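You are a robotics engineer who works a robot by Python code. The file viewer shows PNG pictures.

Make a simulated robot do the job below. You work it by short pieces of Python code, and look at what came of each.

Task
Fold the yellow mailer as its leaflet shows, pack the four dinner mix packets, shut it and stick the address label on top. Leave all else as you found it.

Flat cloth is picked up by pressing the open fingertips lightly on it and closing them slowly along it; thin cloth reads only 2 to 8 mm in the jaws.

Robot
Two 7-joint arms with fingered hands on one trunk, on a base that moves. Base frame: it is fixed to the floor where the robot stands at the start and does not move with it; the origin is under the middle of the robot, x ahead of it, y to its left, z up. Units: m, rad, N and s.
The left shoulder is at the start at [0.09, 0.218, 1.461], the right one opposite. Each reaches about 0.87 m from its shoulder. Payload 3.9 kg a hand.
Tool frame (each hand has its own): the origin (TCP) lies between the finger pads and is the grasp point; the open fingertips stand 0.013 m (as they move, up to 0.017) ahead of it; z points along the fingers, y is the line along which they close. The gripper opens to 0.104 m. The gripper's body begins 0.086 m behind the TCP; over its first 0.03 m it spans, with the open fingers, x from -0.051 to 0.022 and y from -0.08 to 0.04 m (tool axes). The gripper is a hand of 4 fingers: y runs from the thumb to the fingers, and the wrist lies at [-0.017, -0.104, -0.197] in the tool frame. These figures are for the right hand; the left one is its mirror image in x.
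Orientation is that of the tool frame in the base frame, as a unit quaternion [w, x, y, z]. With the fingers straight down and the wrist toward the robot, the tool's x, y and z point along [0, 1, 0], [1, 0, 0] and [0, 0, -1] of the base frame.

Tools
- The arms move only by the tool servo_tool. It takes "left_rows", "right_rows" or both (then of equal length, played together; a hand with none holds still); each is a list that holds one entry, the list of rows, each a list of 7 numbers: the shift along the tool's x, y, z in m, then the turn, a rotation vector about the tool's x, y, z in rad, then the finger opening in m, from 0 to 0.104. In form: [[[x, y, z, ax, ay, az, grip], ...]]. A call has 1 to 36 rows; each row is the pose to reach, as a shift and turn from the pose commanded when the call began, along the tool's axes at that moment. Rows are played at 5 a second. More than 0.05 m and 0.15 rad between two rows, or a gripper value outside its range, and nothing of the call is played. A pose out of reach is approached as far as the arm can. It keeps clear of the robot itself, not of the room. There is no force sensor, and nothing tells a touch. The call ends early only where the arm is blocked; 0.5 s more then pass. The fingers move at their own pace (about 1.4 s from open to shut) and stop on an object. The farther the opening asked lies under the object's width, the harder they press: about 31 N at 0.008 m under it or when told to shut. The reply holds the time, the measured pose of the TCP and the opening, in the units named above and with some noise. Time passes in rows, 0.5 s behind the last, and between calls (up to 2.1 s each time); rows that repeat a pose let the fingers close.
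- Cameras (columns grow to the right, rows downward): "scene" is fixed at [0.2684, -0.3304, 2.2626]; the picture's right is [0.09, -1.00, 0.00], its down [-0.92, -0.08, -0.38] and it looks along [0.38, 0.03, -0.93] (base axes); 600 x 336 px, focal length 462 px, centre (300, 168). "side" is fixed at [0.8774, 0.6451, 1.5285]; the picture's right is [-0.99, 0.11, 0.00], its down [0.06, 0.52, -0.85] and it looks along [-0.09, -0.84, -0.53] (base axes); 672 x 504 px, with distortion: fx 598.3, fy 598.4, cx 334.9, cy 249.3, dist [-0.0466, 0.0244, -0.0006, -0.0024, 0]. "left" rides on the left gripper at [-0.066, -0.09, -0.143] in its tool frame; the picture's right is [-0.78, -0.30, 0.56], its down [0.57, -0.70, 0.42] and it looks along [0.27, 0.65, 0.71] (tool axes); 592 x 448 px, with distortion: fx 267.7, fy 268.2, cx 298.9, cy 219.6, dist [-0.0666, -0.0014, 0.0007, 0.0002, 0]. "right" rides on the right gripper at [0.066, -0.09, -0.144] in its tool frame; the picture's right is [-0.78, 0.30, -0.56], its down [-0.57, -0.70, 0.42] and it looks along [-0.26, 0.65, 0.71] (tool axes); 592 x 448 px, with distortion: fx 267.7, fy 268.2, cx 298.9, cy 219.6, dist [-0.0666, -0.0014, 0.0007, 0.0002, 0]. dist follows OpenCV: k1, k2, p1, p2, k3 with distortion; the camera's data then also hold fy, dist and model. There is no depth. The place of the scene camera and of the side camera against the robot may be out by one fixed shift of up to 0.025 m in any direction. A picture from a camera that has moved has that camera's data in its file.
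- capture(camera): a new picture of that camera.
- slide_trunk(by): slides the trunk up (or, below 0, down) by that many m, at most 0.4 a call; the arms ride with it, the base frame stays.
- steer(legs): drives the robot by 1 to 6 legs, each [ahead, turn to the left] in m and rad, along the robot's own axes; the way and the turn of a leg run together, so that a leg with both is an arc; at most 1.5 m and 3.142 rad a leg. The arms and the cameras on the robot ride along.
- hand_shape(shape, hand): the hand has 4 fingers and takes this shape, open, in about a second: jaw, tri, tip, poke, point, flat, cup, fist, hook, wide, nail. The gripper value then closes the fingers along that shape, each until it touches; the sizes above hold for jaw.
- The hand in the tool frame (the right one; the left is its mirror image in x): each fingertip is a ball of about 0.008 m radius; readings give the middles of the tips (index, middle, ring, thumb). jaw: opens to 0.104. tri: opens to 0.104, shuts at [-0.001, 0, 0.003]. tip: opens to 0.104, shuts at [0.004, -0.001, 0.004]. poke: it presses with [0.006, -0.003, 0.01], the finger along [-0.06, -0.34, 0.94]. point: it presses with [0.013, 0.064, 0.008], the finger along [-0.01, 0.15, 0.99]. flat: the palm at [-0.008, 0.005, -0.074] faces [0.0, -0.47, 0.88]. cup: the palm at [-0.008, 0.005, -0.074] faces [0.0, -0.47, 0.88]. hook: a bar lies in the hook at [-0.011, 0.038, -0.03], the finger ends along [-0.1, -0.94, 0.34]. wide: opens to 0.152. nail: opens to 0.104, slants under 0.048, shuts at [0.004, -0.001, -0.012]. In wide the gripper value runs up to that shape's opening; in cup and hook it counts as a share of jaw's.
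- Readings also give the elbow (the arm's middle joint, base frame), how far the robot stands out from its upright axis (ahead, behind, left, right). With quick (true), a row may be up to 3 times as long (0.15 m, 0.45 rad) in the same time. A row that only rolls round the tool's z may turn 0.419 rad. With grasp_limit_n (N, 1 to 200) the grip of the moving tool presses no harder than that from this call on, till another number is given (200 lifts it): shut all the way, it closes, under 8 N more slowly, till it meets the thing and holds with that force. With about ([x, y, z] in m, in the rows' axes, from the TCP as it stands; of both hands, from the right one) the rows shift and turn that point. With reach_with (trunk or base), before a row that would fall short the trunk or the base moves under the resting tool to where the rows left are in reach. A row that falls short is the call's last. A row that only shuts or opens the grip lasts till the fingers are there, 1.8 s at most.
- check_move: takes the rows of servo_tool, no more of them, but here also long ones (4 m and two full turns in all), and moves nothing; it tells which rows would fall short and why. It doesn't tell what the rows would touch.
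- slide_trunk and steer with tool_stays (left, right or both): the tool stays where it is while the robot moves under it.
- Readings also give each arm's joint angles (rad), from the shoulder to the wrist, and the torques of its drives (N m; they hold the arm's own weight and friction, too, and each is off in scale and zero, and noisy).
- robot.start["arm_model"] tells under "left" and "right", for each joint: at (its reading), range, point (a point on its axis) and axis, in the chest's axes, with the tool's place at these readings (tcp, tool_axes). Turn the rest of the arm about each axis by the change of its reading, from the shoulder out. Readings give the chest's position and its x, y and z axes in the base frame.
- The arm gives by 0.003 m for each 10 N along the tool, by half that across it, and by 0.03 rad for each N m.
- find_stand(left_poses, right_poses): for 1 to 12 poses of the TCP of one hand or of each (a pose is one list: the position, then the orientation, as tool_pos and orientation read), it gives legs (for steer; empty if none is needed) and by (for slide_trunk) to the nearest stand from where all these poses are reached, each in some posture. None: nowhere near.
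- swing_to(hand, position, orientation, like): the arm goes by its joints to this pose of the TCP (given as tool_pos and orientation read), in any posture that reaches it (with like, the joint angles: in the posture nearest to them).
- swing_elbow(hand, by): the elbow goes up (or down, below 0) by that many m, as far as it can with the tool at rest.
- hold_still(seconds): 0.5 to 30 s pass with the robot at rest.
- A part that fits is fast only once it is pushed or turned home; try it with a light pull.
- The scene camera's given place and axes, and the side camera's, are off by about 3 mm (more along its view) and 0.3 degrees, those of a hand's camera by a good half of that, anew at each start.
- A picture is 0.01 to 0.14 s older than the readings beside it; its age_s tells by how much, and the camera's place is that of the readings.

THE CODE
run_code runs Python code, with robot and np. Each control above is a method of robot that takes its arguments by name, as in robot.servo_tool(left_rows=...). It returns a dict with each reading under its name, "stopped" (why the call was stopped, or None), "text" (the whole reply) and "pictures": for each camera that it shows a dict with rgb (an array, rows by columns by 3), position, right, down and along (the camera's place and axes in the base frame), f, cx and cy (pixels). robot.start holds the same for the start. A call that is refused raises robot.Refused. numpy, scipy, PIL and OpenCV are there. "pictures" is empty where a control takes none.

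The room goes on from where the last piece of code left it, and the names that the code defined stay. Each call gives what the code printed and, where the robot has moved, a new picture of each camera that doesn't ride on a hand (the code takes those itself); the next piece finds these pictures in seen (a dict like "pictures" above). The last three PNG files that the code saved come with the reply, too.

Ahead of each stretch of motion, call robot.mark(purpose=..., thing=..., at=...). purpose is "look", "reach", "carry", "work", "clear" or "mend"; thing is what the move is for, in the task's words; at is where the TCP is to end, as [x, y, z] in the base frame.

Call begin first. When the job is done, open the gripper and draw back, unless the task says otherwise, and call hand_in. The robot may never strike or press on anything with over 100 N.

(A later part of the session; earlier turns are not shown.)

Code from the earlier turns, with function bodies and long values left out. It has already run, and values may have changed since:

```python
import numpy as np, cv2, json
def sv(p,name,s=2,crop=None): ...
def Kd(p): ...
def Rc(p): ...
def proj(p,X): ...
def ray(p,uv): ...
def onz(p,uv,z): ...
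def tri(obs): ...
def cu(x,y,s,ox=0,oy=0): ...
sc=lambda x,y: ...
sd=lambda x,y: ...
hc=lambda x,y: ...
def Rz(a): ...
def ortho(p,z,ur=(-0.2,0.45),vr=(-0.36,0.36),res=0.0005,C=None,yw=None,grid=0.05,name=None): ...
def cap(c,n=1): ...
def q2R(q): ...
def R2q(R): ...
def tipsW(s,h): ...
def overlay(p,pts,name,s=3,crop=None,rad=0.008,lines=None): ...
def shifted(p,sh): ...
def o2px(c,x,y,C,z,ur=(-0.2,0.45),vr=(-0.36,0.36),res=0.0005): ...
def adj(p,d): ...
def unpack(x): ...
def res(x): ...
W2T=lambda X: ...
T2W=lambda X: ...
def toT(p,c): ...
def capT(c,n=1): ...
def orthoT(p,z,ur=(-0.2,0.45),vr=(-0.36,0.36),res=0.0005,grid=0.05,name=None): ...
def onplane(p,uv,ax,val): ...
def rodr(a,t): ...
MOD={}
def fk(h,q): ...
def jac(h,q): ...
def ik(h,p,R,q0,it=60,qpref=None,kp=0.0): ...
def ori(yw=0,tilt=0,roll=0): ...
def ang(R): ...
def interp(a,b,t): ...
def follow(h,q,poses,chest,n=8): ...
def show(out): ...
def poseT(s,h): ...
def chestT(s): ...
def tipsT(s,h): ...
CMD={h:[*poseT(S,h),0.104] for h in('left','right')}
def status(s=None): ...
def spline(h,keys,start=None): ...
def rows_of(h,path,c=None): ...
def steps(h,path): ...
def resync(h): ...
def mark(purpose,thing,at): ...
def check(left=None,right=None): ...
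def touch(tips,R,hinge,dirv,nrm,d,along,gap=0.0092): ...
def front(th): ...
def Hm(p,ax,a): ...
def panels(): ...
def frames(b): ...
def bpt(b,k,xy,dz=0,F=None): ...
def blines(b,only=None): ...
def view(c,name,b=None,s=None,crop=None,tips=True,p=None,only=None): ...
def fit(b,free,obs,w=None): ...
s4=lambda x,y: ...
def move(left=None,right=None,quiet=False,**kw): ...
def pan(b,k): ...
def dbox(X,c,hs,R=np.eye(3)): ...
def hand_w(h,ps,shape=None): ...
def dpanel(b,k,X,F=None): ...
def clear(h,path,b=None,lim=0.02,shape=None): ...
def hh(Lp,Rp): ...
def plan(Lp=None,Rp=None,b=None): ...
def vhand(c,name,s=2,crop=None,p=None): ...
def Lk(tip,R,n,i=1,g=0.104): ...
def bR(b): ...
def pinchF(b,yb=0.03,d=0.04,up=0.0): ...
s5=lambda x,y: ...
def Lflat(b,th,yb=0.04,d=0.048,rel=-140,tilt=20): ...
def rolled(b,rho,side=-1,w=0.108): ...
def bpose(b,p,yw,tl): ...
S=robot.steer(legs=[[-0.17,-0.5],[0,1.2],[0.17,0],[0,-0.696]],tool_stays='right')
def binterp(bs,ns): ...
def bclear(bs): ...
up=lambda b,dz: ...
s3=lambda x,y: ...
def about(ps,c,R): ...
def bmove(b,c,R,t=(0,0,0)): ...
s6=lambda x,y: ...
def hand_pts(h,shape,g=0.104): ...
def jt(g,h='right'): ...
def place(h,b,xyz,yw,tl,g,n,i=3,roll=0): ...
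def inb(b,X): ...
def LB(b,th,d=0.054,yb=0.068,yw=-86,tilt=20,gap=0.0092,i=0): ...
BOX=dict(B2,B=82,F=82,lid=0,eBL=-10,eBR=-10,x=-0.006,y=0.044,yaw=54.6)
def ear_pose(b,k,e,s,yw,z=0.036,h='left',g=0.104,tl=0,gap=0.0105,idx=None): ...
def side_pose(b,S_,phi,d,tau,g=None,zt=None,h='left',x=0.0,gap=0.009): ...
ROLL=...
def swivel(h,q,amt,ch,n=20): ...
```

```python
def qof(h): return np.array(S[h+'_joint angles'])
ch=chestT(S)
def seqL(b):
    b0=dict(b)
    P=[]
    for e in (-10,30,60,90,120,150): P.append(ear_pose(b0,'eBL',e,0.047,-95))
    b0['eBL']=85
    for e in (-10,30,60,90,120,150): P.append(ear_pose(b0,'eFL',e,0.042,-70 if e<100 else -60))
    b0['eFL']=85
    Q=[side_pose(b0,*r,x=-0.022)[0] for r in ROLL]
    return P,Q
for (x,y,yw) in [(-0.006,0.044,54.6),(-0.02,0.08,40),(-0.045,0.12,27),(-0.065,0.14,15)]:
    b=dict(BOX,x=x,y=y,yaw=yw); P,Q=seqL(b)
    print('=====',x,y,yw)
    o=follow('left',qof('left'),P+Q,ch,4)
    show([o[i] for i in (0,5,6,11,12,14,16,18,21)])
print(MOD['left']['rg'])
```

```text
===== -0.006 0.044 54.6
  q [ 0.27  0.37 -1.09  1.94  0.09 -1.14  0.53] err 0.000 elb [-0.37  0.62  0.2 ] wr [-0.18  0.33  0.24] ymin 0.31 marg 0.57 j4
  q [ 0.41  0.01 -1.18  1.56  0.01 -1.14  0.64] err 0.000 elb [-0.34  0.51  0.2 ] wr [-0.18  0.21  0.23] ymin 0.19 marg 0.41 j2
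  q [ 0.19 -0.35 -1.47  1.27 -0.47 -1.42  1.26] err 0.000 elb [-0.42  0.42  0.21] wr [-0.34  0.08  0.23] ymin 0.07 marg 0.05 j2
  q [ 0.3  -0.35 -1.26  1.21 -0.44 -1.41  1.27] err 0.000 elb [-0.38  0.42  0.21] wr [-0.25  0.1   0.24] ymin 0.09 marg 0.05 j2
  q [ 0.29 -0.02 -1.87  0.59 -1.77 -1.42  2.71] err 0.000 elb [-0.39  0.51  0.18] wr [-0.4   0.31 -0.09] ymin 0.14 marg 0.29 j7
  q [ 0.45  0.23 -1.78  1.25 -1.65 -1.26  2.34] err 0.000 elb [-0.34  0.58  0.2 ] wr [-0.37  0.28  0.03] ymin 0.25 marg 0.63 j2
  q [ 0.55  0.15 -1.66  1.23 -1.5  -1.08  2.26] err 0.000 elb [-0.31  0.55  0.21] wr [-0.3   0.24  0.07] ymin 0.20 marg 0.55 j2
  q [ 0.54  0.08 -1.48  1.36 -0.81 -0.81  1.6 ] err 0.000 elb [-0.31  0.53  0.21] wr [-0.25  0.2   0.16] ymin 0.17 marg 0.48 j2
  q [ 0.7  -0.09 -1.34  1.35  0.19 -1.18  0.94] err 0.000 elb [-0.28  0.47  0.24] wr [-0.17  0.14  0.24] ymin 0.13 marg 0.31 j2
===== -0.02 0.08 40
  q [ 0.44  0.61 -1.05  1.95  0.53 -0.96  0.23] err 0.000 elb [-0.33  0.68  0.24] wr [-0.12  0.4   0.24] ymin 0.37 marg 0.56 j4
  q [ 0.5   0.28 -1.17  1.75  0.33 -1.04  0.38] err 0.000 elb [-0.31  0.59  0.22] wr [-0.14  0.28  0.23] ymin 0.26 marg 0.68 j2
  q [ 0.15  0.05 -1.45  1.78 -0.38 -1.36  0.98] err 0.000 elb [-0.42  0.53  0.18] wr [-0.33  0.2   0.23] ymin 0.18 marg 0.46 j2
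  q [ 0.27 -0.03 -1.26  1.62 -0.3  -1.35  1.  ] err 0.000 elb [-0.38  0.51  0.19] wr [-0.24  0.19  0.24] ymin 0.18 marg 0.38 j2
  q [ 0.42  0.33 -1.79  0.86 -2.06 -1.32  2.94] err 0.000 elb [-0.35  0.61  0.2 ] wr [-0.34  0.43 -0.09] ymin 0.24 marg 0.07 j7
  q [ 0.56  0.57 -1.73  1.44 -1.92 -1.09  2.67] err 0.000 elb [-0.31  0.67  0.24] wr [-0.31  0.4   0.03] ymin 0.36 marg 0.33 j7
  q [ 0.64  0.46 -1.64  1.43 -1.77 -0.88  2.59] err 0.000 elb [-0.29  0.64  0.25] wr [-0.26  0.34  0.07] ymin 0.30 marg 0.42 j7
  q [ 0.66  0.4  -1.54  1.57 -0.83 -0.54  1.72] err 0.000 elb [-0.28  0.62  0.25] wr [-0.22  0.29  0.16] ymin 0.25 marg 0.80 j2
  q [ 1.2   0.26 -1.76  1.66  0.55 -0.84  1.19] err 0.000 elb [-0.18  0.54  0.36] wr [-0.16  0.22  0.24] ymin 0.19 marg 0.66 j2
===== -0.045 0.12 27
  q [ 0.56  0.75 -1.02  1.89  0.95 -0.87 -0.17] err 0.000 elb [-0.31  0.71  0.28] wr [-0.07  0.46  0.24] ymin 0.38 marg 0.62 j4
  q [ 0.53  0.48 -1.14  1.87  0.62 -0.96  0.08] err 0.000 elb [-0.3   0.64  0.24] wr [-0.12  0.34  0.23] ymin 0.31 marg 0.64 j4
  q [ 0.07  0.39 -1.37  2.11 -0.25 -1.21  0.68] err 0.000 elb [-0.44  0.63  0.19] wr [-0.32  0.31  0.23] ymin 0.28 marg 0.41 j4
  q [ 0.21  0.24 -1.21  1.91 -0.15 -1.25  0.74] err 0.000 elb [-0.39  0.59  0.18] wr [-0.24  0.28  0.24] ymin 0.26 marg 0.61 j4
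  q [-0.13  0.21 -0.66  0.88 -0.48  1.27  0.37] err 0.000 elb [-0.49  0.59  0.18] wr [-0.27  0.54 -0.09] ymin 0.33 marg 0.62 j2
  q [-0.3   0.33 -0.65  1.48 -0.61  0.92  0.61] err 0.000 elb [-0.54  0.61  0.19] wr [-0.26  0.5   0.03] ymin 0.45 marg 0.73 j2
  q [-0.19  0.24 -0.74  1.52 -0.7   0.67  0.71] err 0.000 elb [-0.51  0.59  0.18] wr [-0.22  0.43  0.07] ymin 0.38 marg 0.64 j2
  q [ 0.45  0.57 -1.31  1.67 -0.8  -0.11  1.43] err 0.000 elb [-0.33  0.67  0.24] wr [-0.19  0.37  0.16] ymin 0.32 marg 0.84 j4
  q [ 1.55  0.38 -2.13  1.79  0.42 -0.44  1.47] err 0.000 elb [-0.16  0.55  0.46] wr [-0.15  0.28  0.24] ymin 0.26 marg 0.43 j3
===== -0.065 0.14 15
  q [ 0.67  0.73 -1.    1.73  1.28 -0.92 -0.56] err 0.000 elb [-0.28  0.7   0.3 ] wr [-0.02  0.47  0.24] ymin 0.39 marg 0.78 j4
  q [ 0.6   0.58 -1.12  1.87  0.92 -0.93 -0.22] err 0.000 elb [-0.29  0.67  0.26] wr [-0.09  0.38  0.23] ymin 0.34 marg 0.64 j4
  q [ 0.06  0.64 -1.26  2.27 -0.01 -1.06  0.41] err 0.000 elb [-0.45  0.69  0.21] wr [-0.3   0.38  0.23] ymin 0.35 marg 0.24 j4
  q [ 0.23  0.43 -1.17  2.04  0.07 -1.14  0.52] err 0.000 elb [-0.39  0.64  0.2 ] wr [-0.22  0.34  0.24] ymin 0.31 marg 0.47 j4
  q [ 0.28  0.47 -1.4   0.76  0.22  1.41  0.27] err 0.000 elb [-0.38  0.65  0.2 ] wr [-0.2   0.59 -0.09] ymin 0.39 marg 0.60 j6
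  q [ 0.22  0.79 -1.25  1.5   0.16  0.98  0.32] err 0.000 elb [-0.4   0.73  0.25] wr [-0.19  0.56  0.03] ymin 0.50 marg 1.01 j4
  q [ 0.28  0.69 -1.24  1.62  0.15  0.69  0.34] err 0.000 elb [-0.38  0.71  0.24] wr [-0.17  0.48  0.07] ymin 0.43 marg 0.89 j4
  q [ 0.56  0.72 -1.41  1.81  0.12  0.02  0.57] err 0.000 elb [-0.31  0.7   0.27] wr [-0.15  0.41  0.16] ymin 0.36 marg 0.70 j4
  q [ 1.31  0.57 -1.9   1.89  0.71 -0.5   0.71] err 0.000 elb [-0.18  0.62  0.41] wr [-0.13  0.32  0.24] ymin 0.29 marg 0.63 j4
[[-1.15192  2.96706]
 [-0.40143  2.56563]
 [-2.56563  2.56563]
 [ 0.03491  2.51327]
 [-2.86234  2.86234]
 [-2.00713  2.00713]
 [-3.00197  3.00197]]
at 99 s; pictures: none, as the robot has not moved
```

```python
print(inb(BOX,tipsT(S,'right')).round(4))
B1=dict(BOX,x=-0.062,y=0.135,yaw=20)
P,Q=seqL(B1)
print([ (p[0].round(3),ang(p[1])) for p in (P[0],)])
Lp=spline('left',[((-0.002,0.325,0.022),ori(-85,9),0.104,3),((0.01,0.41,0.085),ori(-78,3),0.104,4)])
pf=pinchF(BOX,0.038,0.036)
Rp=spline('right',[(pf[0],pf[1],0.008,4),(None,None,0.0,3)])
check(Lp,Rp); clear('left',Lp,BOX,shape='flat'); clear('left',Lp[-1:],BOX,lim=0.06); clear('right',Rp,BOX)
bs=binterp([BOX,B1],[14]); bclear(bs)
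clear('left',[Lp[-1]]*14,bs,lim=0.05)
print(steps('left',Lp),steps('right',Rp))
o=follow('left',qof('left'),Lp[-1:]+P+Q,ch,4); show(o)
```

```text
[[-0.0586  0.046   0.0237]
 [-0.0588  0.0274  0.0229]
 [-0.0613  0.0069  0.0273]
 [-0.0808  0.0384  0.013 ]]
[(array([-0.032,  0.367,  0.04 ]), array([-75.,  -0.,   0.]))]
left n 7 steps [0.035 0.054]
  err 0.000 ymin 0.38 marg 0.76
  q [ 0.67  0.83 -0.88  1.75  1.43 -0.96 -0.64] err 0.000 elb [-0.28  0.73  0.32] wr [0.   0.53 0.28] ymin 0.49 marg 0.76 j4
right n 7 steps [0.005 0.12 ]
  err 0.000 ymin -0.18 marg 0.54
  q [-0.18  1.34 -0.34  1.97  1.76 -0.57 -0.89] err 0.000 elb [-0.44 -0.18  0.38] wr [-0.14 -0.11  0.22] ymin -0.18 marg 0.54 j4
every row is in reach
left 
  left near: 
  left near: board 56mm(ttip@0)
  right near: table 8mm(ttip@0), base 12mm(ttip@0), F -1mm(mtip@6)
  box near {'table': (0.002, 13), 'board': (0.023, 13)}
  left near: wL 50mm(ipip@13)
(np.float64(0.03530304268712912), 0.05401081188742362) (np.float64(0.005331622051874686), 0.12004439650932604)
  q [ 0.67  0.83 -0.88  1.75  1.43 -0.96 -0.64] err 0.000 elb [-0.28  0.73  0.32] wr [0.   0.53 0.28] ymin 0.40 marg 0.76 j4
  q [ 0.61  0.76 -1.01  1.83  1.15 -0.89 -0.39] err 0.000 elb [-0.29  0.71  0.29] wr [-0.04  0.47  0.24] ymin 0.44 marg 0.68 j4
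  q [ 0.55  0.78 -1.03  1.93  1.05 -0.88 -0.3 ] err 0.000 elb [-0.31  0.72  0.29] wr [-0.07  0.46  0.24] ymin 0.43 marg 0.58 j4
  q [ 0.54  0.75 -1.05  1.96  0.97 -0.89 -0.24] err 0.000 elb [-0.31  0.71  0.28] wr [-0.09  0.44  0.24] ymin 0.41 marg 0.55 j4
  q [ 0.47  0.69 -1.12  2.05  0.76 -0.93 -0.09] err 0.000 elb [-0.33  0.7   0.26] wr [-0.14  0.41  0.23] ymin 0.37 marg 0.46 j4
  q [ 0.51  0.62 -1.13  1.99  0.75 -0.94 -0.07] err 0.000 elb [-0.31  0.68  0.25] wr [-0.13  0.38  0.23] ymin 0.35 marg 0.53 j4
  q [ 0.56  0.56 -1.13  1.9   0.78 -0.94 -0.09] err 0.000 elb [-0.3   0.66  0.25] wr [-0.11  0.37  0.23] ymin 0.34 marg 0.61 j4
  q [ 0.03  0.55 -1.31  2.23 -0.14 -1.12  0.52] err 0.000 elb [-0.45  0.67  0.2 ] wr [-0.31  0.35  0.23] ymin 0.33 marg 0.29 j4
  q [ 0.08  0.58 -1.25  2.22 -0.04 -1.1   0.49] err 0.000 elb [-0.44  0.68  0.21] wr [-0.29  0.37  0.23] ymin 0.33 marg 0.29 j4
  q [ 0.13  0.55 -1.22  2.18  0.02 -1.1   0.48] err 0.000 elb [-0.42  0.67  0.2 ] wr [-0.27  0.36  0.23] ymin 0.34 marg 0.33 j4
  q [ 0.22  0.57 -1.13  2.13  0.19 -1.07  0.42] err 0.000 elb [-0.39  0.68  0.21] wr [-0.21  0.38  0.24] ymin 0.34 marg 0.39 j4
  q [ 0.18  0.43 -1.16  2.05 -0.01 -1.16  0.59] err 0.000 elb [-0.4   0.64  0.19] wr [-0.23  0.34  0.24] ymin 0.32 marg 0.46 j4
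  q [ 0.2   0.36 -1.19  2.01 -0.04 -1.18  0.61] err 0.000 elb [-0.4   0.62  0.19] wr [-0.23  0.32  0.24] ymin 0.30 marg 0.50 j4
  q [ 0.08  0.43 -1.08  0.86 -0.06  1.31  0.3 ] err 0.000 elb [-0.43  0.64  0.19] wr [-0.24  0.58 -0.09] ymin 0.37 marg 0.70 j6
  q [-0.02  0.6  -1.    1.27 -0.11  1.11  0.38] err 0.000 elb [-0.46  0.69  0.21] wr [-0.24  0.57 -0.03] ymin 0.52 marg 0.90 j6
  q [-0.04  0.65 -0.97  1.51 -0.14  0.92  0.44] err 0.000 elb [-0.47  0.7   0.22] wr [-0.23  0.54  0.03] ymin 0.49 marg 1.00 j4
  q [-0.    0.61 -0.99  1.6  -0.17  0.75  0.48] err 0.000 elb [-0.46  0.69  0.21] wr [-0.21  0.5   0.06] ymin 0.45 marg 0.91 j4
  q [ 0.05  0.55 -1.01  1.6  -0.19  0.64  0.5 ] err 0.000 elb [-0.44  0.67  0.2 ] wr [-0.2   0.46  0.07] ymin 0.41 marg 0.91 j4
  q [ 0.14  0.56 -1.08  1.67 -0.24  0.37  0.6 ] err 0.000 elb [-0.41  0.67  0.21] wr [-0.19  0.43  0.11] ymin 0.38 marg 0.84 j4
  q [ 0.45  0.66 -1.33  1.78 -0.24 -0.03  0.85] err 0.000 elb [-0.34  0.69  0.25] wr [-0.17  0.4   0.16] ymin 0.35 marg 0.73 j4
  q [ 1.06  0.65 -1.78  1.87  0.17 -0.4   1.02] err 0.000 elb [-0.21  0.66  0.36] wr [-0.16  0.35  0.22] ymin 0.31 marg 0.64 j4
  q [ 1.29  0.56 -1.92  1.88  0.46 -0.48  1.  ] err 0.000 elb [-0.18  0.62  0.41] wr [-0.15  0.32  0.23] ymin 0.29 marg 0.64 j4
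  q [ 1.36  0.52 -1.97  1.88  0.57 -0.5   0.99] err 0.000 elb [-0.17  0.61  0.42] wr [-0.14  0.31  0.24] ymin 0.28 marg 0.60 j3
at 99 s; pictures: scene, side
```

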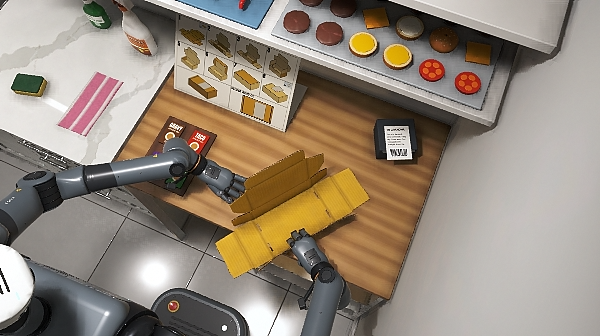

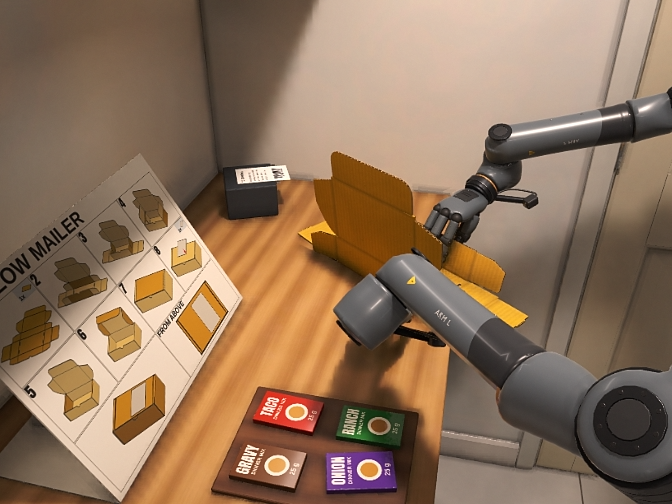

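```python
mark('reach','yellow mailer: front wall',pf[0])
move(Lp,Rp,quiet=True)
S=robot.hand_shape(shape='jaw',hand='left'); CMD['left'][2]=0.104
bs=binterp([BOX,B1],[13])
Rp=[(*pinchF(bb,0.038,0.036),0.0) for bb in bs]
Lp=spline('left',[(None,None,0.104,4),((0.0,0.385,0.062),ori(-75,0),0.104,9)])
plan(Lp,Rp,bs)
mark('carry','yellow mailer',Rp[-1][0])
move(Lp,Rp)
BOX=dict(B1)
view('scene','o1.png',BOX,4,(130,110,380,320)); view('side','o2.png',BOX,2); view('left','o3.png',BOX,2)
```

```text
left n 13 steps [0.006 0.012]
  err 0.000 ymin 0.46 marg 0.75
  q [ 0.67  0.77 -0.96  1.76  1.27 -0.93 -0.47] err 0.000 elb [-0.28  0.71  0.31] wr [-0.01  0.49  0.26] ymin 0.46 marg 0.75 j4
right n 13 steps [0.018 0.07 ]
  err 0.000 ymin -0.18 marg 0.21
  q [-0.55  0.57 -0.46  2.31  0.   -0.78  0.33] err 0.000 elb [-0.58 -0.04  0.24] wr [-0.26  0.09  0.22] ymin -0.04 marg 0.21 j4
every row is in reach
left 
  left near: 
  right near: F -1mm(mtip@11)
  hand-hand (np.float64(0.172), 'ipip', 'ipip', 12)
t 105.2 stopped None chest [-0.528  0.317  0.46 ]
left jaw [3.000e-04 3.838e-01 6.180e-02] [-74.9  -0.1   0.1] w 0.0996 dev [ 0.3 -1.2 -0.2] [ 0.1 -0.1  0.1] elb [-0.28  0.71  0.31] q [0.675, 0.768, -0.96, 1.761, 1.26, -0.932, -0.469]
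   tips [[0.003, 0.3271, 0.0582], [0.026, 0.329, 0.058], [0.0498, 0.3352, 0.0614], [-0.0157, 0.442, 0.0604]]
right jaw [-0.1418  0.1458  0.038 ] [19.9  8.   0.1] w 0.0032 dev [ 0.4 -0.4  0.9] [ 0.1  0.1 -0.1] elb [-0.58 -0.04  0.24] q [-0.552, 0.574, -0.456, 2.311, 0.012, -0.791, 0.321]
   tips [[-0.1363, 0.1555, 0.0355], [-0.131, 0.1386, 0.0358], [-0.1272, 0.119, 0.0392], [-0.1478, 0.1442, 0.0355]]
at 105 s; pictures: scene, side, o1.png, o2.png, o3.png
```

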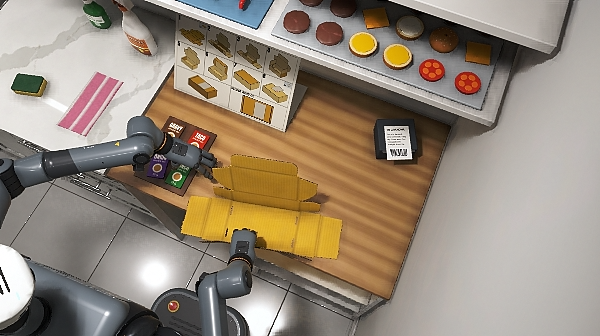

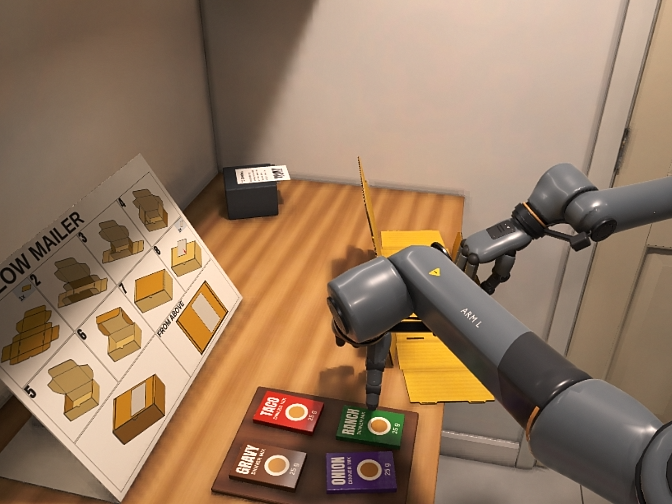

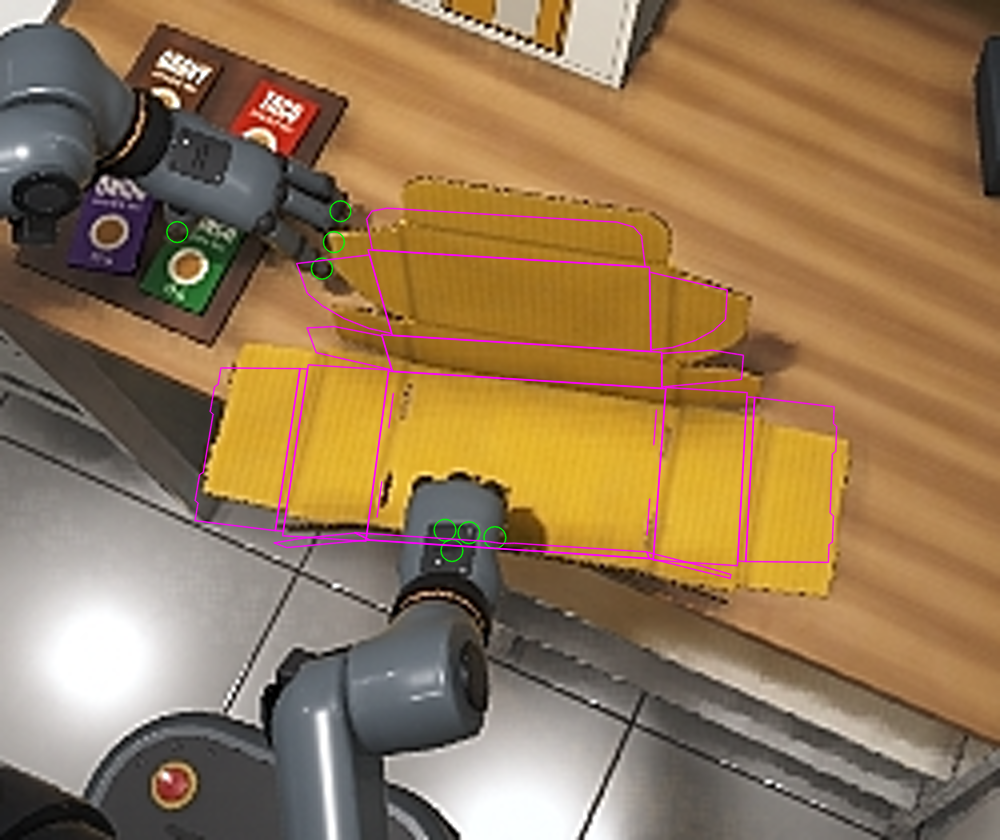

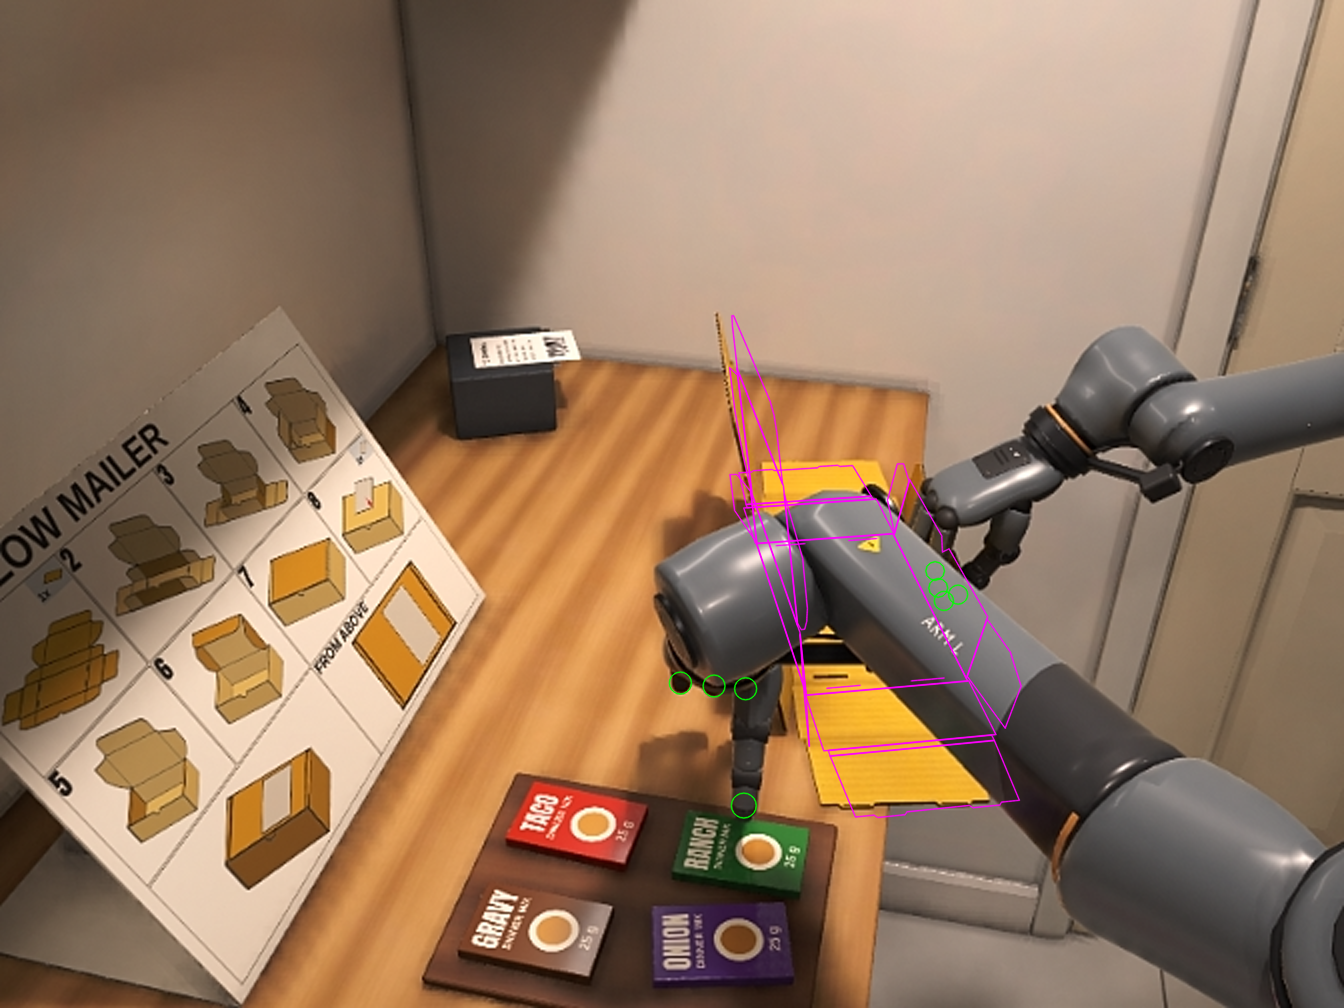

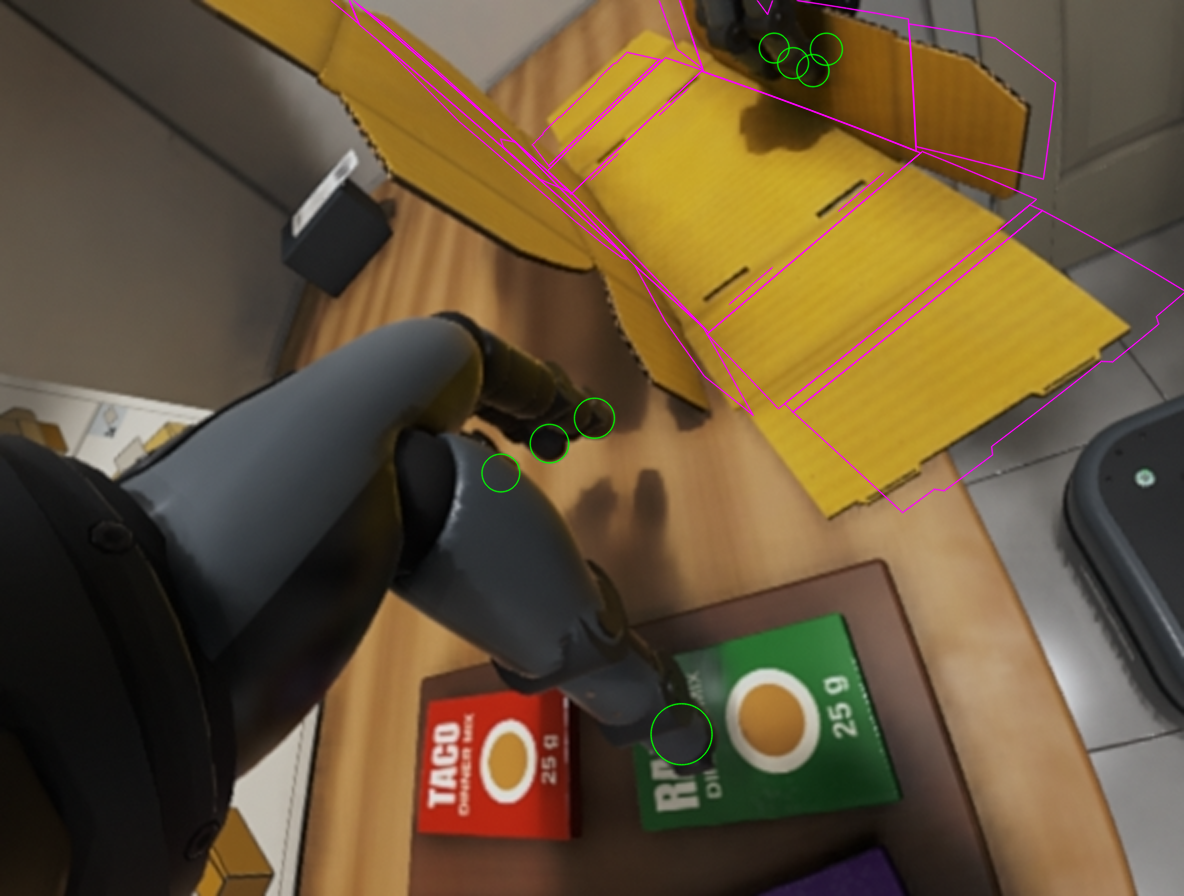

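```python
def s7(x,y): return cu(x,y,4,130,110)
fit(BOX,['x','y','yaw','SL'],[('left','IL',(0.0605,0.2385),hc(829,518)),('left','IL',(-0.0605,0.2385),hc(1130,328)),('left','base',(-0.035,0.102),hc(841,199)),('left','base',(0.035,0.102),hc(726,284)),
 ('scene','IR',(0.0605,-0.2385),s7(849,440)),('scene','IR',(-0.0605,-0.2385),s7(828,595)),('scene','IL',(0.0605,0.2385),s7(240,347)),('scene','IL',(-0.0605,0.2385),s7(203,492)),('side','IL',(0.0605,0.2385),hc(821,803))])
fit(BOX,['B','lid','eBL','F','eFL'],[('left','eBL',(0.069,0.167),hc(708,411)),('left','eBL',(0.111,0.167),hc(652,381)),('left','wL',(0.232,0.151),hc(388,177)),('left','wL',(0.251,0.097),hc(337,92)),('side','tuck',(0.316,-0.076),hc(717,315)),('left','eFL',(-0.111,0.167),hc(1029,106)),('left','eFL',(-0.1245,0.143),hc(972,57)),('left','eFL',(-0.069,0.167),hc(1019,192))])
view('scene','o1.png',BOX,4,(130,110,380,320)); view('right','o2.png',BOX,2); view('left','o3.png',BOX,2)
```

```text
{'x': -0.0614, 'y': 0.127, 'yaw': 14.4, 'SL': -0.3} res [0.3 0.3 0.2 0.6 0.1 0.1 0.9 0.2 0.8]
{'B': 78.1, 'lid': -1.6, 'eBL': -11.1, 'F': 83.0, 'eFL': -12.1} res [1.6 0.2 2.1 0.8 2.  1.8 0.5 1.7]
at 105 s; pictures: o1.png, o2.png, o3.png
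```

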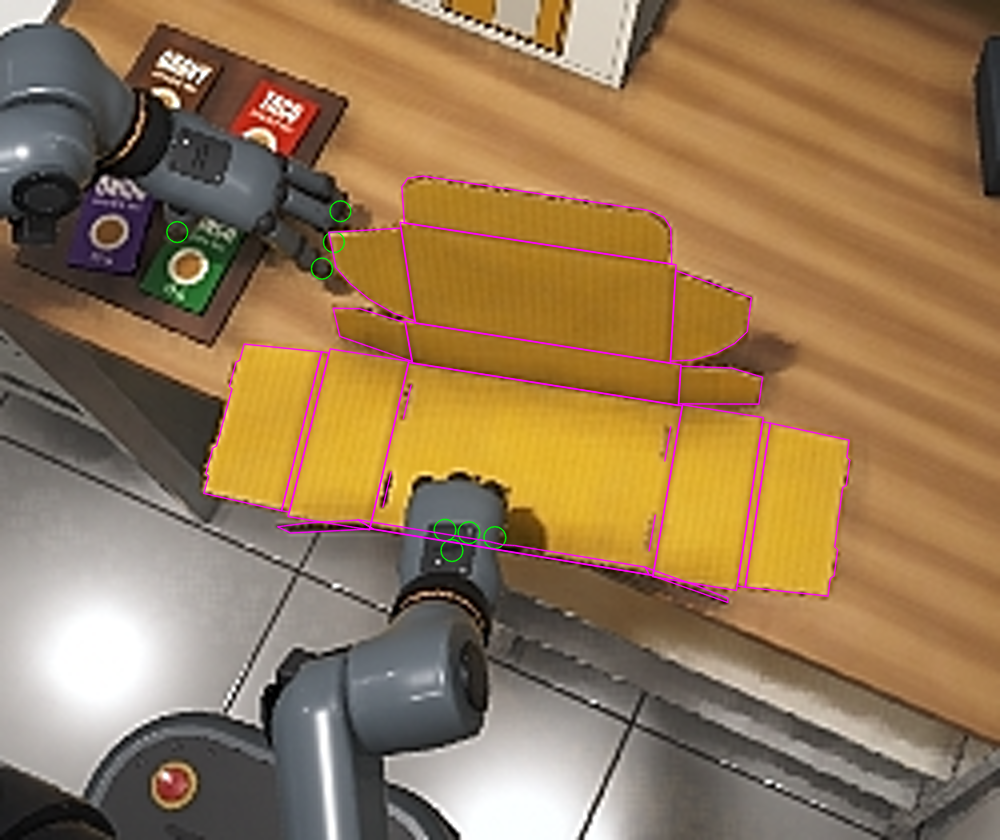

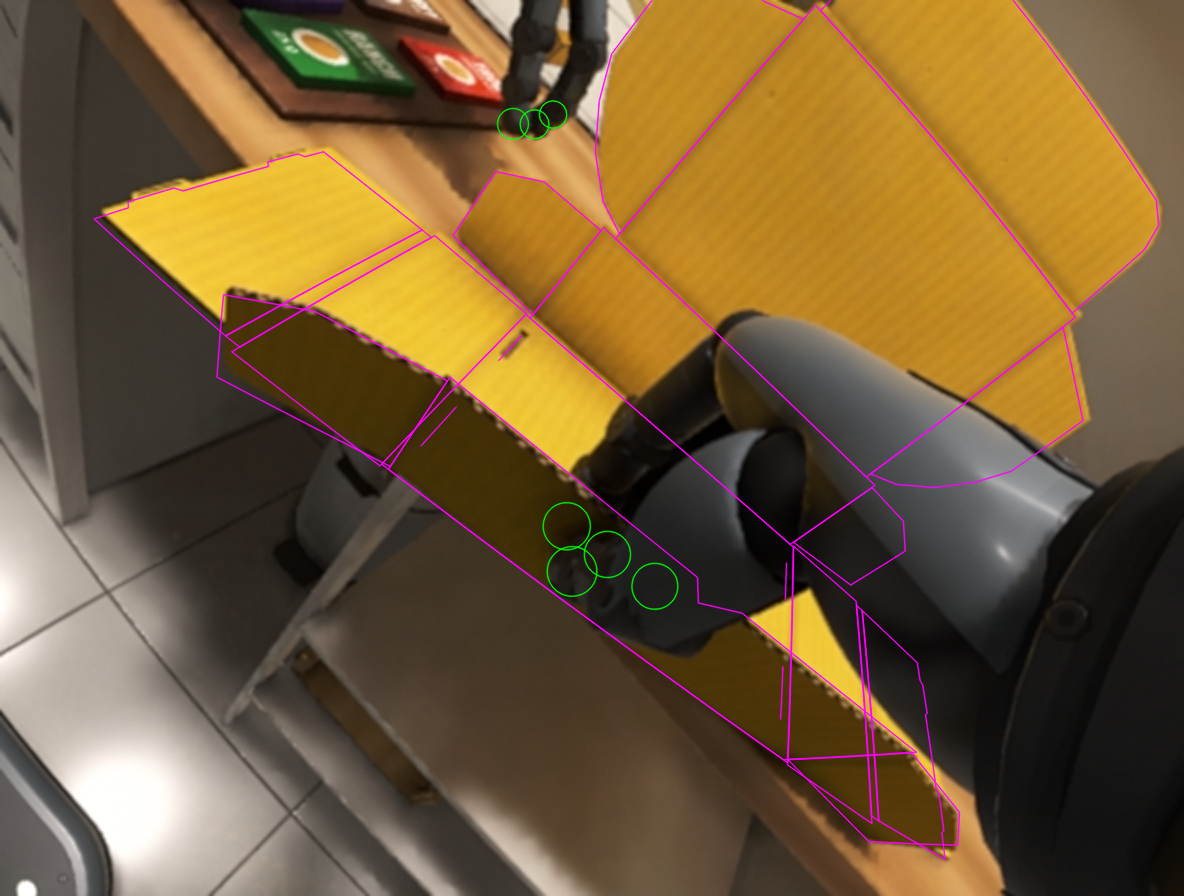

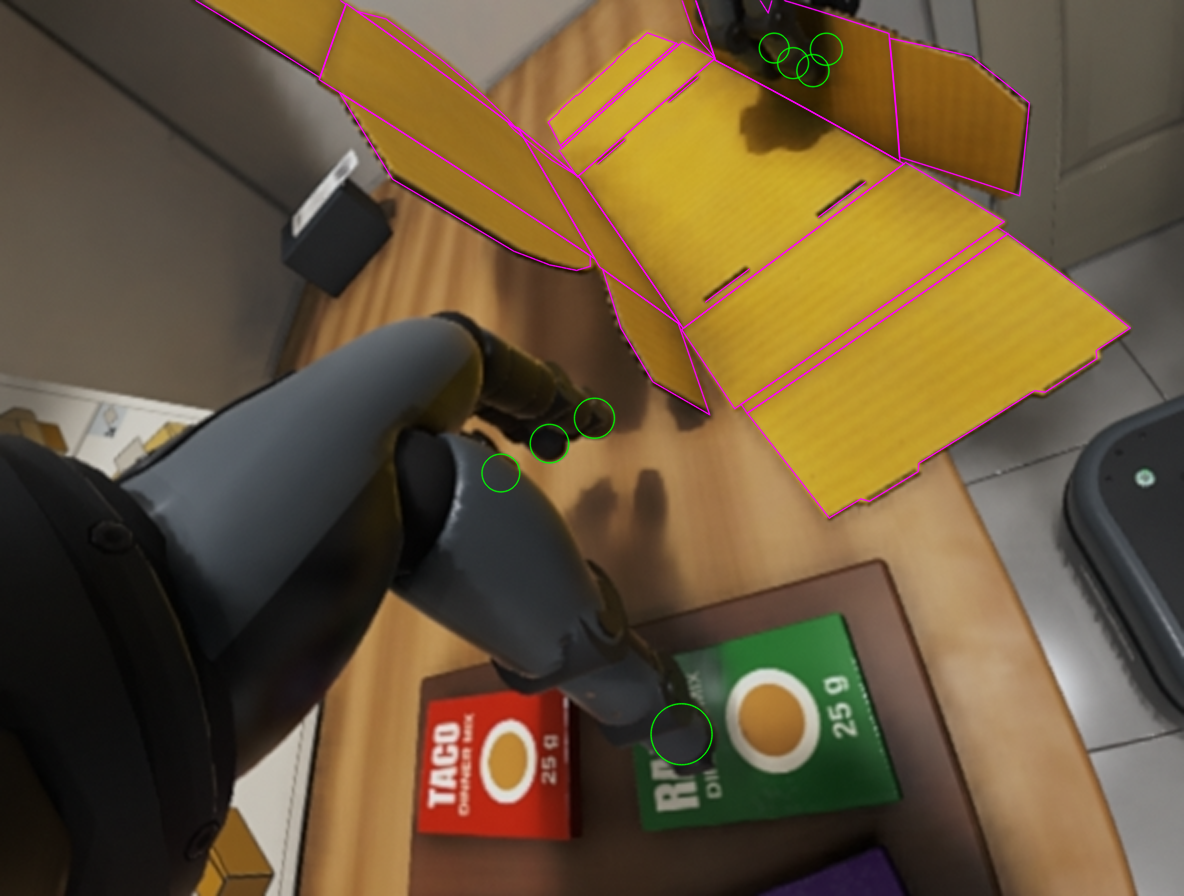

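```python
def pushed(b,k,h,path,e0=None,rest=None,lo=-30,hi=178):
    """angle that panel k is driven to along a path (springs back to no less than rest)"""
    out=[]; e=b[k] if e0 is None else e0; rest=e if rest is None else rest
    for ps in path:
        N,X,r=hand_w(h,ps); f=lambda a:(dpanel(dict(b,**{k:a}),k,X)-r)
        d=f(e)
        if d.min()<0:
            while f(e).min()<0 and e<hi: e+=1
        else:
            while e>rest and f(e-1).min()>=0: e-=1
        d=f(e); out.append((round(e),N[d.argmin()]))
    return out
b=dict(BOX)
Rp=spline('right',[place('right',b,(-0.092,0.03,0.036),4,6,0.03,2),place('right',b,(-0.097,-0.012,0.026),2,0,0.072,4),place('right',b,(-0.095,-0.03,0.0115),0,-3,0.075,4)])
E=lambda e,s,i,n,yw=-95,z=0.031:(*ear_pose(b,'eBL',e,s,yw,z,idx=i),n)
Lp0=spline('left',[(None,None,None,4),E(-28,0.05,0,6)])
Lp=spline('left',[E(-10,0.05,0,2),E(25,0.05,0,3),E(58,0.05,0,3),E(80,0.05,1,3),E(98,0.049,2,3,-92),E(128,0.049,2,3,-88),E(157,0.049,2,4,-85)],start=Lp0[-1])
pe=pushed(b,'eBL','left',Lp); print(pe)
bs=[dict(b,eBL=e) for e,_ in pe]
plan(Lp0,Rp,b); clear('left',Lp,bs); hh(Lp,Rp[-1:])
print([inb(b,hand_w('right',Rp[-1])[1][i]).round(4) for i in(0,5,10,15)])
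print(np.array([inb(b,p+R@jt(g,'left')[1]) for p,R,g in Lp]).round(3))
```

```text
[(-11, 'id'), (-5, 'id'), (7, 'id'), (20, 'id'), (31, 'id'), (40, 'id'), (51, 'id'), (62, 'id'), (71, 'id'), (76, 'id'), (82, 'md'), (88, 'rd'), (93, 'rd'), (99, 'rd'), (107, 'rd'), (118, 'rtip'), (127, 'rtip'), (136, 'rtip'), (145, 'rtip'), (153, 'rtip'), (156, 'rtip')]
left n 10 steps [0.01  0.024]
  err 0.000 ymin 0.43 marg 0.74
  q [ 0.72  0.65 -1.01  1.61  1.31 -0.93 -0.61] err 0.000 elb [-0.26  0.68  0.3 ] wr [0.01 0.46 0.23] ymin 0.43 marg 0.90 j4
right n 10 steps [0.014 0.03 ]
  err 0.000 ymin -0.06 marg 0.20
  q [-0.35  0.63 -0.36  2.16  0.24 -1.    0.34] err 0.000 elb [-0.52 -0.06  0.23] wr [-0.19  0.05  0.21] ymin -0.06 marg 0.35 j4
every row is in reach
left 
  left near: eBL 10mm(id@9), wL 13mm(ipip@9), board 9mm(ttip@9)
  right near: F 1mm(tp@9), base -6mm(itip@9), table -4mm(itip@9)
  hand-hand (np.float64(0.168), 'ipip', 'ipip', 1)
  left near: board 9mm(ttip@0), eBL 0mm(id@5), wL -3mm(rpip@7), B 16mm(rd@8), SL 16mm(mtip@13), base 16mm(itip@14), table 19mm(mtip@13), IL 20mm(ttip@20), rL 20mm(ttip@20)
  hand-hand (np.float64(0.056), 'ipip', 'ip', 20)
[array([-0.0043, -0.0194,  0.0043]), array([-0.0043, -0.041 ,  0.0043]), array([-0.004 , -0.0636,  0.0083]), array([-0.095 , -0.03  ,  0.0115])]
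[[ 0.124  0.146  0.031]
 [ 0.115  0.15   0.031]
 [ 0.105  0.152  0.031]
 [ 0.094  0.153  0.031]
 [ 0.084  0.153  0.031]
 [ 0.075  0.15   0.031]
 [ 0.067  0.144  0.031]
 [ 0.058  0.138  0.031]
 [ 0.047  0.134  0.031]
 [ 0.036  0.129  0.031]
 [ 0.024  0.124  0.031]
 [ 0.013  0.12   0.03 ]
 [ 0.003  0.115  0.028]
 [-0.002  0.109  0.027]
 [-0.002  0.1    0.027]
 [-0.     0.09   0.027]
 [ 0.003  0.082  0.027]
 [ 0.007  0.076  0.027]
 [ 0.012  0.069  0.027]
 [ 0.017  0.064  0.027]
 [ 0.019  0.062  0.027]]
at 105 s; pictures: scene, side
```

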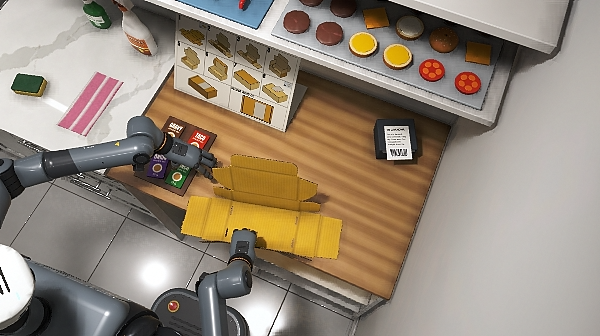

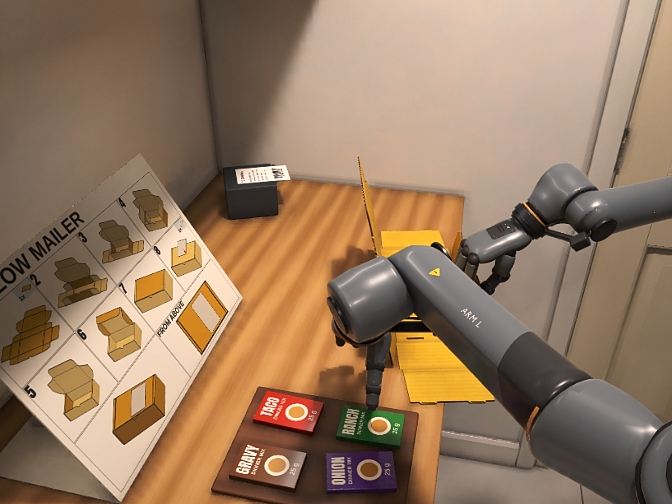

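```python
Rp=spline('right',[place('right',b,(-0.092,0.03,0.036),4,6,0.03,2),place('right',b,(-0.098,-0.012,0.027),2,0,0.072,4),place('right',b,(-0.097,-0.03,0.012),0,-3,0.075,4)])
E=lambda e,s,i,n,yw=-78,z=0.032,tl=0:(*ear_pose(b,'eBL',e,s,yw,z,idx=i,tl=tl),n)
Lp0=spline('left',[(None,None,None,4),E(-28,0.05,0,6)])
Lp=spline('left',[E(-10,0.05,0,2),E(25,0.051,0,3),E(60,0.051,0,3,-80,tl=3),E(88,0.05,1,3,-82,tl=4),E(108,0.049,2,3,-82,tl=4),E(132,0.049,2,3,-82,0.031,4),E(157,0.049,2,4,-82,0.031,4)],start=Lp0[-1])
pe=pushed(b,'eBL','left',Lp); print(pe)
bs=[dict(b,eBL=e) for e,_ in pe]
plan(Lp0,Rp,b); clear('left',Lp,bs); hh(Lp,Rp[-1:]); clear('left',Lp[:12],[dict(x,B=88) for x in bs[:12]])
print(np.array([inb(b,p+R@jt(g,'left')[1]) for p,R,g in Lp]).round(3))
```

```text
[(-11, 'id'), (-6, 'id'), (7, 'id'), (20, 'id'), (30, 'id'), (40, 'id'), (51, 'id'), (63, 'id'), (74, 'id'), (83, 'itip'), (88, 'md'), (95, 'mtip'), (100, 'rtip'), (107, 'rtip'), (115, 'rtip'), (123, 'rtip'), (131, 'rtip'), (139, 'rtip'), (147, 'rtip'), (153, 'rtip'), (156, 'rtip')]
left n 10 steps [0.01  0.048]
  err 0.000 ymin 0.42 marg 0.73
  q [ 0.6   0.69 -1.01  1.78  0.94 -0.86 -0.13] err 0.000 elb [-0.29  0.7   0.28] wr [-0.04  0.45  0.23] ymin 0.42 marg 0.73 j4
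right n 10 steps [0.014 0.03 ]
  err 0.000 ymin -0.07 marg 0.20
  q [-0.36  0.63 -0.36  2.17  0.24 -1.    0.34] err 0.000 elb [-0.52 -0.07  0.23] wr [-0.19  0.05  0.21] ymin -0.07 marg 0.35 j4
every row is in reach
left 
  left near: eBL 11mm(id@9), wL 13mm(ip@9), board 10mm(ttip@9)
  right near: F 2mm(tp@9), base -6mm(itip@9), table -3mm(itip@9)
  hand-hand (np.float64(0.168), 'ipip', 'ipip', 1)
  left near: board 10mm(ttip@0), eBL 0mm(rtip@19), wL 7mm(rpip@7), table 14mm(ttip@20), IL 11mm(ttip@20), base 16mm(itip@16), SL 12mm(ttip@20), rL 11mm(ttip@20), B 20mm(rtip@20)
  hand-hand (np.float64(0.057), 'ipip', 'ip', 20)
  left near: board 10mm(ttip@0), eBL -0mm(itip@10), wL 1mm(rpip@8), table 20mm(ttip@8), B 18mm(rtip@10), IL 15mm(ttip@11)
[[ 0.124  0.153  0.032]
 [ 0.115  0.157  0.032]
 [ 0.105  0.159  0.032]
 [ 0.093  0.16   0.032]
 [ 0.083  0.16   0.032]
 [ 0.074  0.157  0.032]
 [ 0.065  0.151  0.032]
 [ 0.056  0.144  0.032]
 [ 0.045  0.135  0.032]
 [ 0.033  0.126  0.032]
 [ 0.022  0.117  0.032]
 [ 0.012  0.11   0.031]
 [ 0.003  0.103  0.029]
 [-0.002  0.096  0.028]
 [-0.002  0.089  0.028]
 [ 0.001  0.082  0.027]
 [ 0.005  0.076  0.027]
 [ 0.009  0.071  0.027]
 [ 0.014  0.066  0.027]
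 [ 0.018  0.062  0.027]
 [ 0.02   0.06   0.027]]
at 105 s; pictures: scene, side
```

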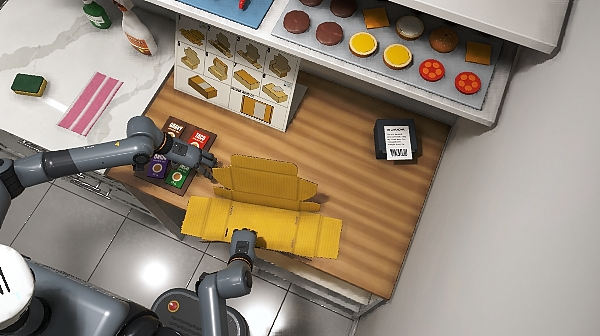

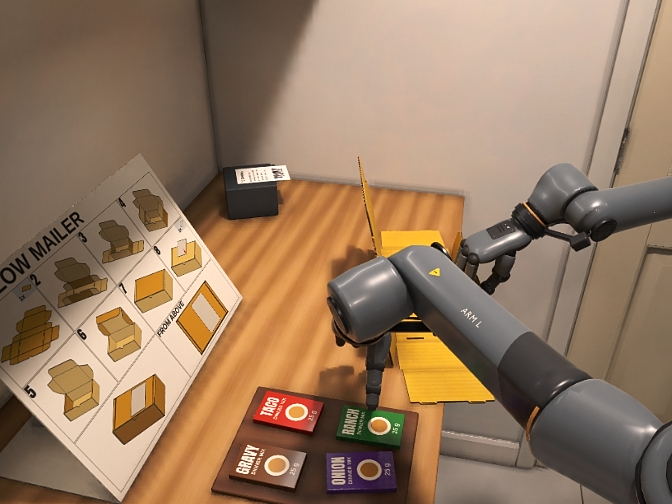

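```python
mark('reach','yellow mailer: back left ear',Lp0[-1][0])
move(Lp0,Rp)
assert not S['stopped']
mark('work','yellow mailer: back left ear',Lp[-1][0])
move(Lp)
BOX['eBL']=150
view('scene','o1.png',BOX,4,(130,110,380,320)); view('right','o2.png',BOX,2); view('left','o3.png',BOX,2)
```

```text
t 108.5 stopped None chest [-0.53   0.319  0.462]
left jaw [-0.0095  0.3521  0.0373] [-63.7   0.    0.3] w 0.0996 dev [ 0.6 -0.2  1.3] [ 0.1 -0.3 -0.1] elb [-0.29  0.69  0.28] q [0.597, 0.679, -1.011, 1.775, 0.934, -0.864, -0.129]
   tips [[0.0042, 0.297, 0.0337], [0.0264, 0.3034, 0.0337], [0.0485, 0.3141, 0.0372], [-0.0366, 0.4061, 0.0358]]
right jaw [-0.1049  0.0856  0.0154] [14.4 -2.3 -0.4] w 0.0749 dev [-1.1  0.4  4.2] [-0.2 -0.8  0. ] elb [-0.52 -0.07  0.23] q [-0.365, 0.634, -0.351, 2.176, 0.237, -0.993, 0.339]
   tips [[-0.0656, 0.1075, 0.0097], [-0.058, 0.0857, 0.0095], [-0.0535, 0.0653, 0.0142], [-0.1495, 0.0741, 0.0144]]
t 113.0 stopped None chest [-0.53   0.319  0.462]
left jaw [-0.0892  0.2419  0.0282] [-67.5   3.9  -0.2] w 0.1013 dev [1.4 0.1 1.4] [0.  0.3 0.1] elb [-0.31  0.65  0.23] q [0.492, 0.482, -1.122, 1.843, 0.62, -0.869, 0.042]
   tips [[-0.0774, 0.1825, 0.0296], [-0.0565, 0.1908, 0.0285], [-0.0338, 0.1995, 0.0317], [-0.1125, 0.2974, 0.0226]]
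right jaw [-0.1037  0.0855  0.017 ] [14.5 -1.9 -0.4] w 0.0747 dev [0.1 0.3 5.8] [-0.1 -1.1  0.1] elb [-0.53 -0.06  0.23] q [-0.365, 0.634, -0.351, 2.176, 0.237, -0.991, 0.339]
   tips [[-0.0624, 0.1074, 0.0115], [-0.0576, 0.0861, 0.0106], [-0.0523, 0.0652, 0.016], [-0.1483, 0.0739, 0.0158]]
at 113 s; pictures: scene, side, o1.png, o2.png, o3.png
```

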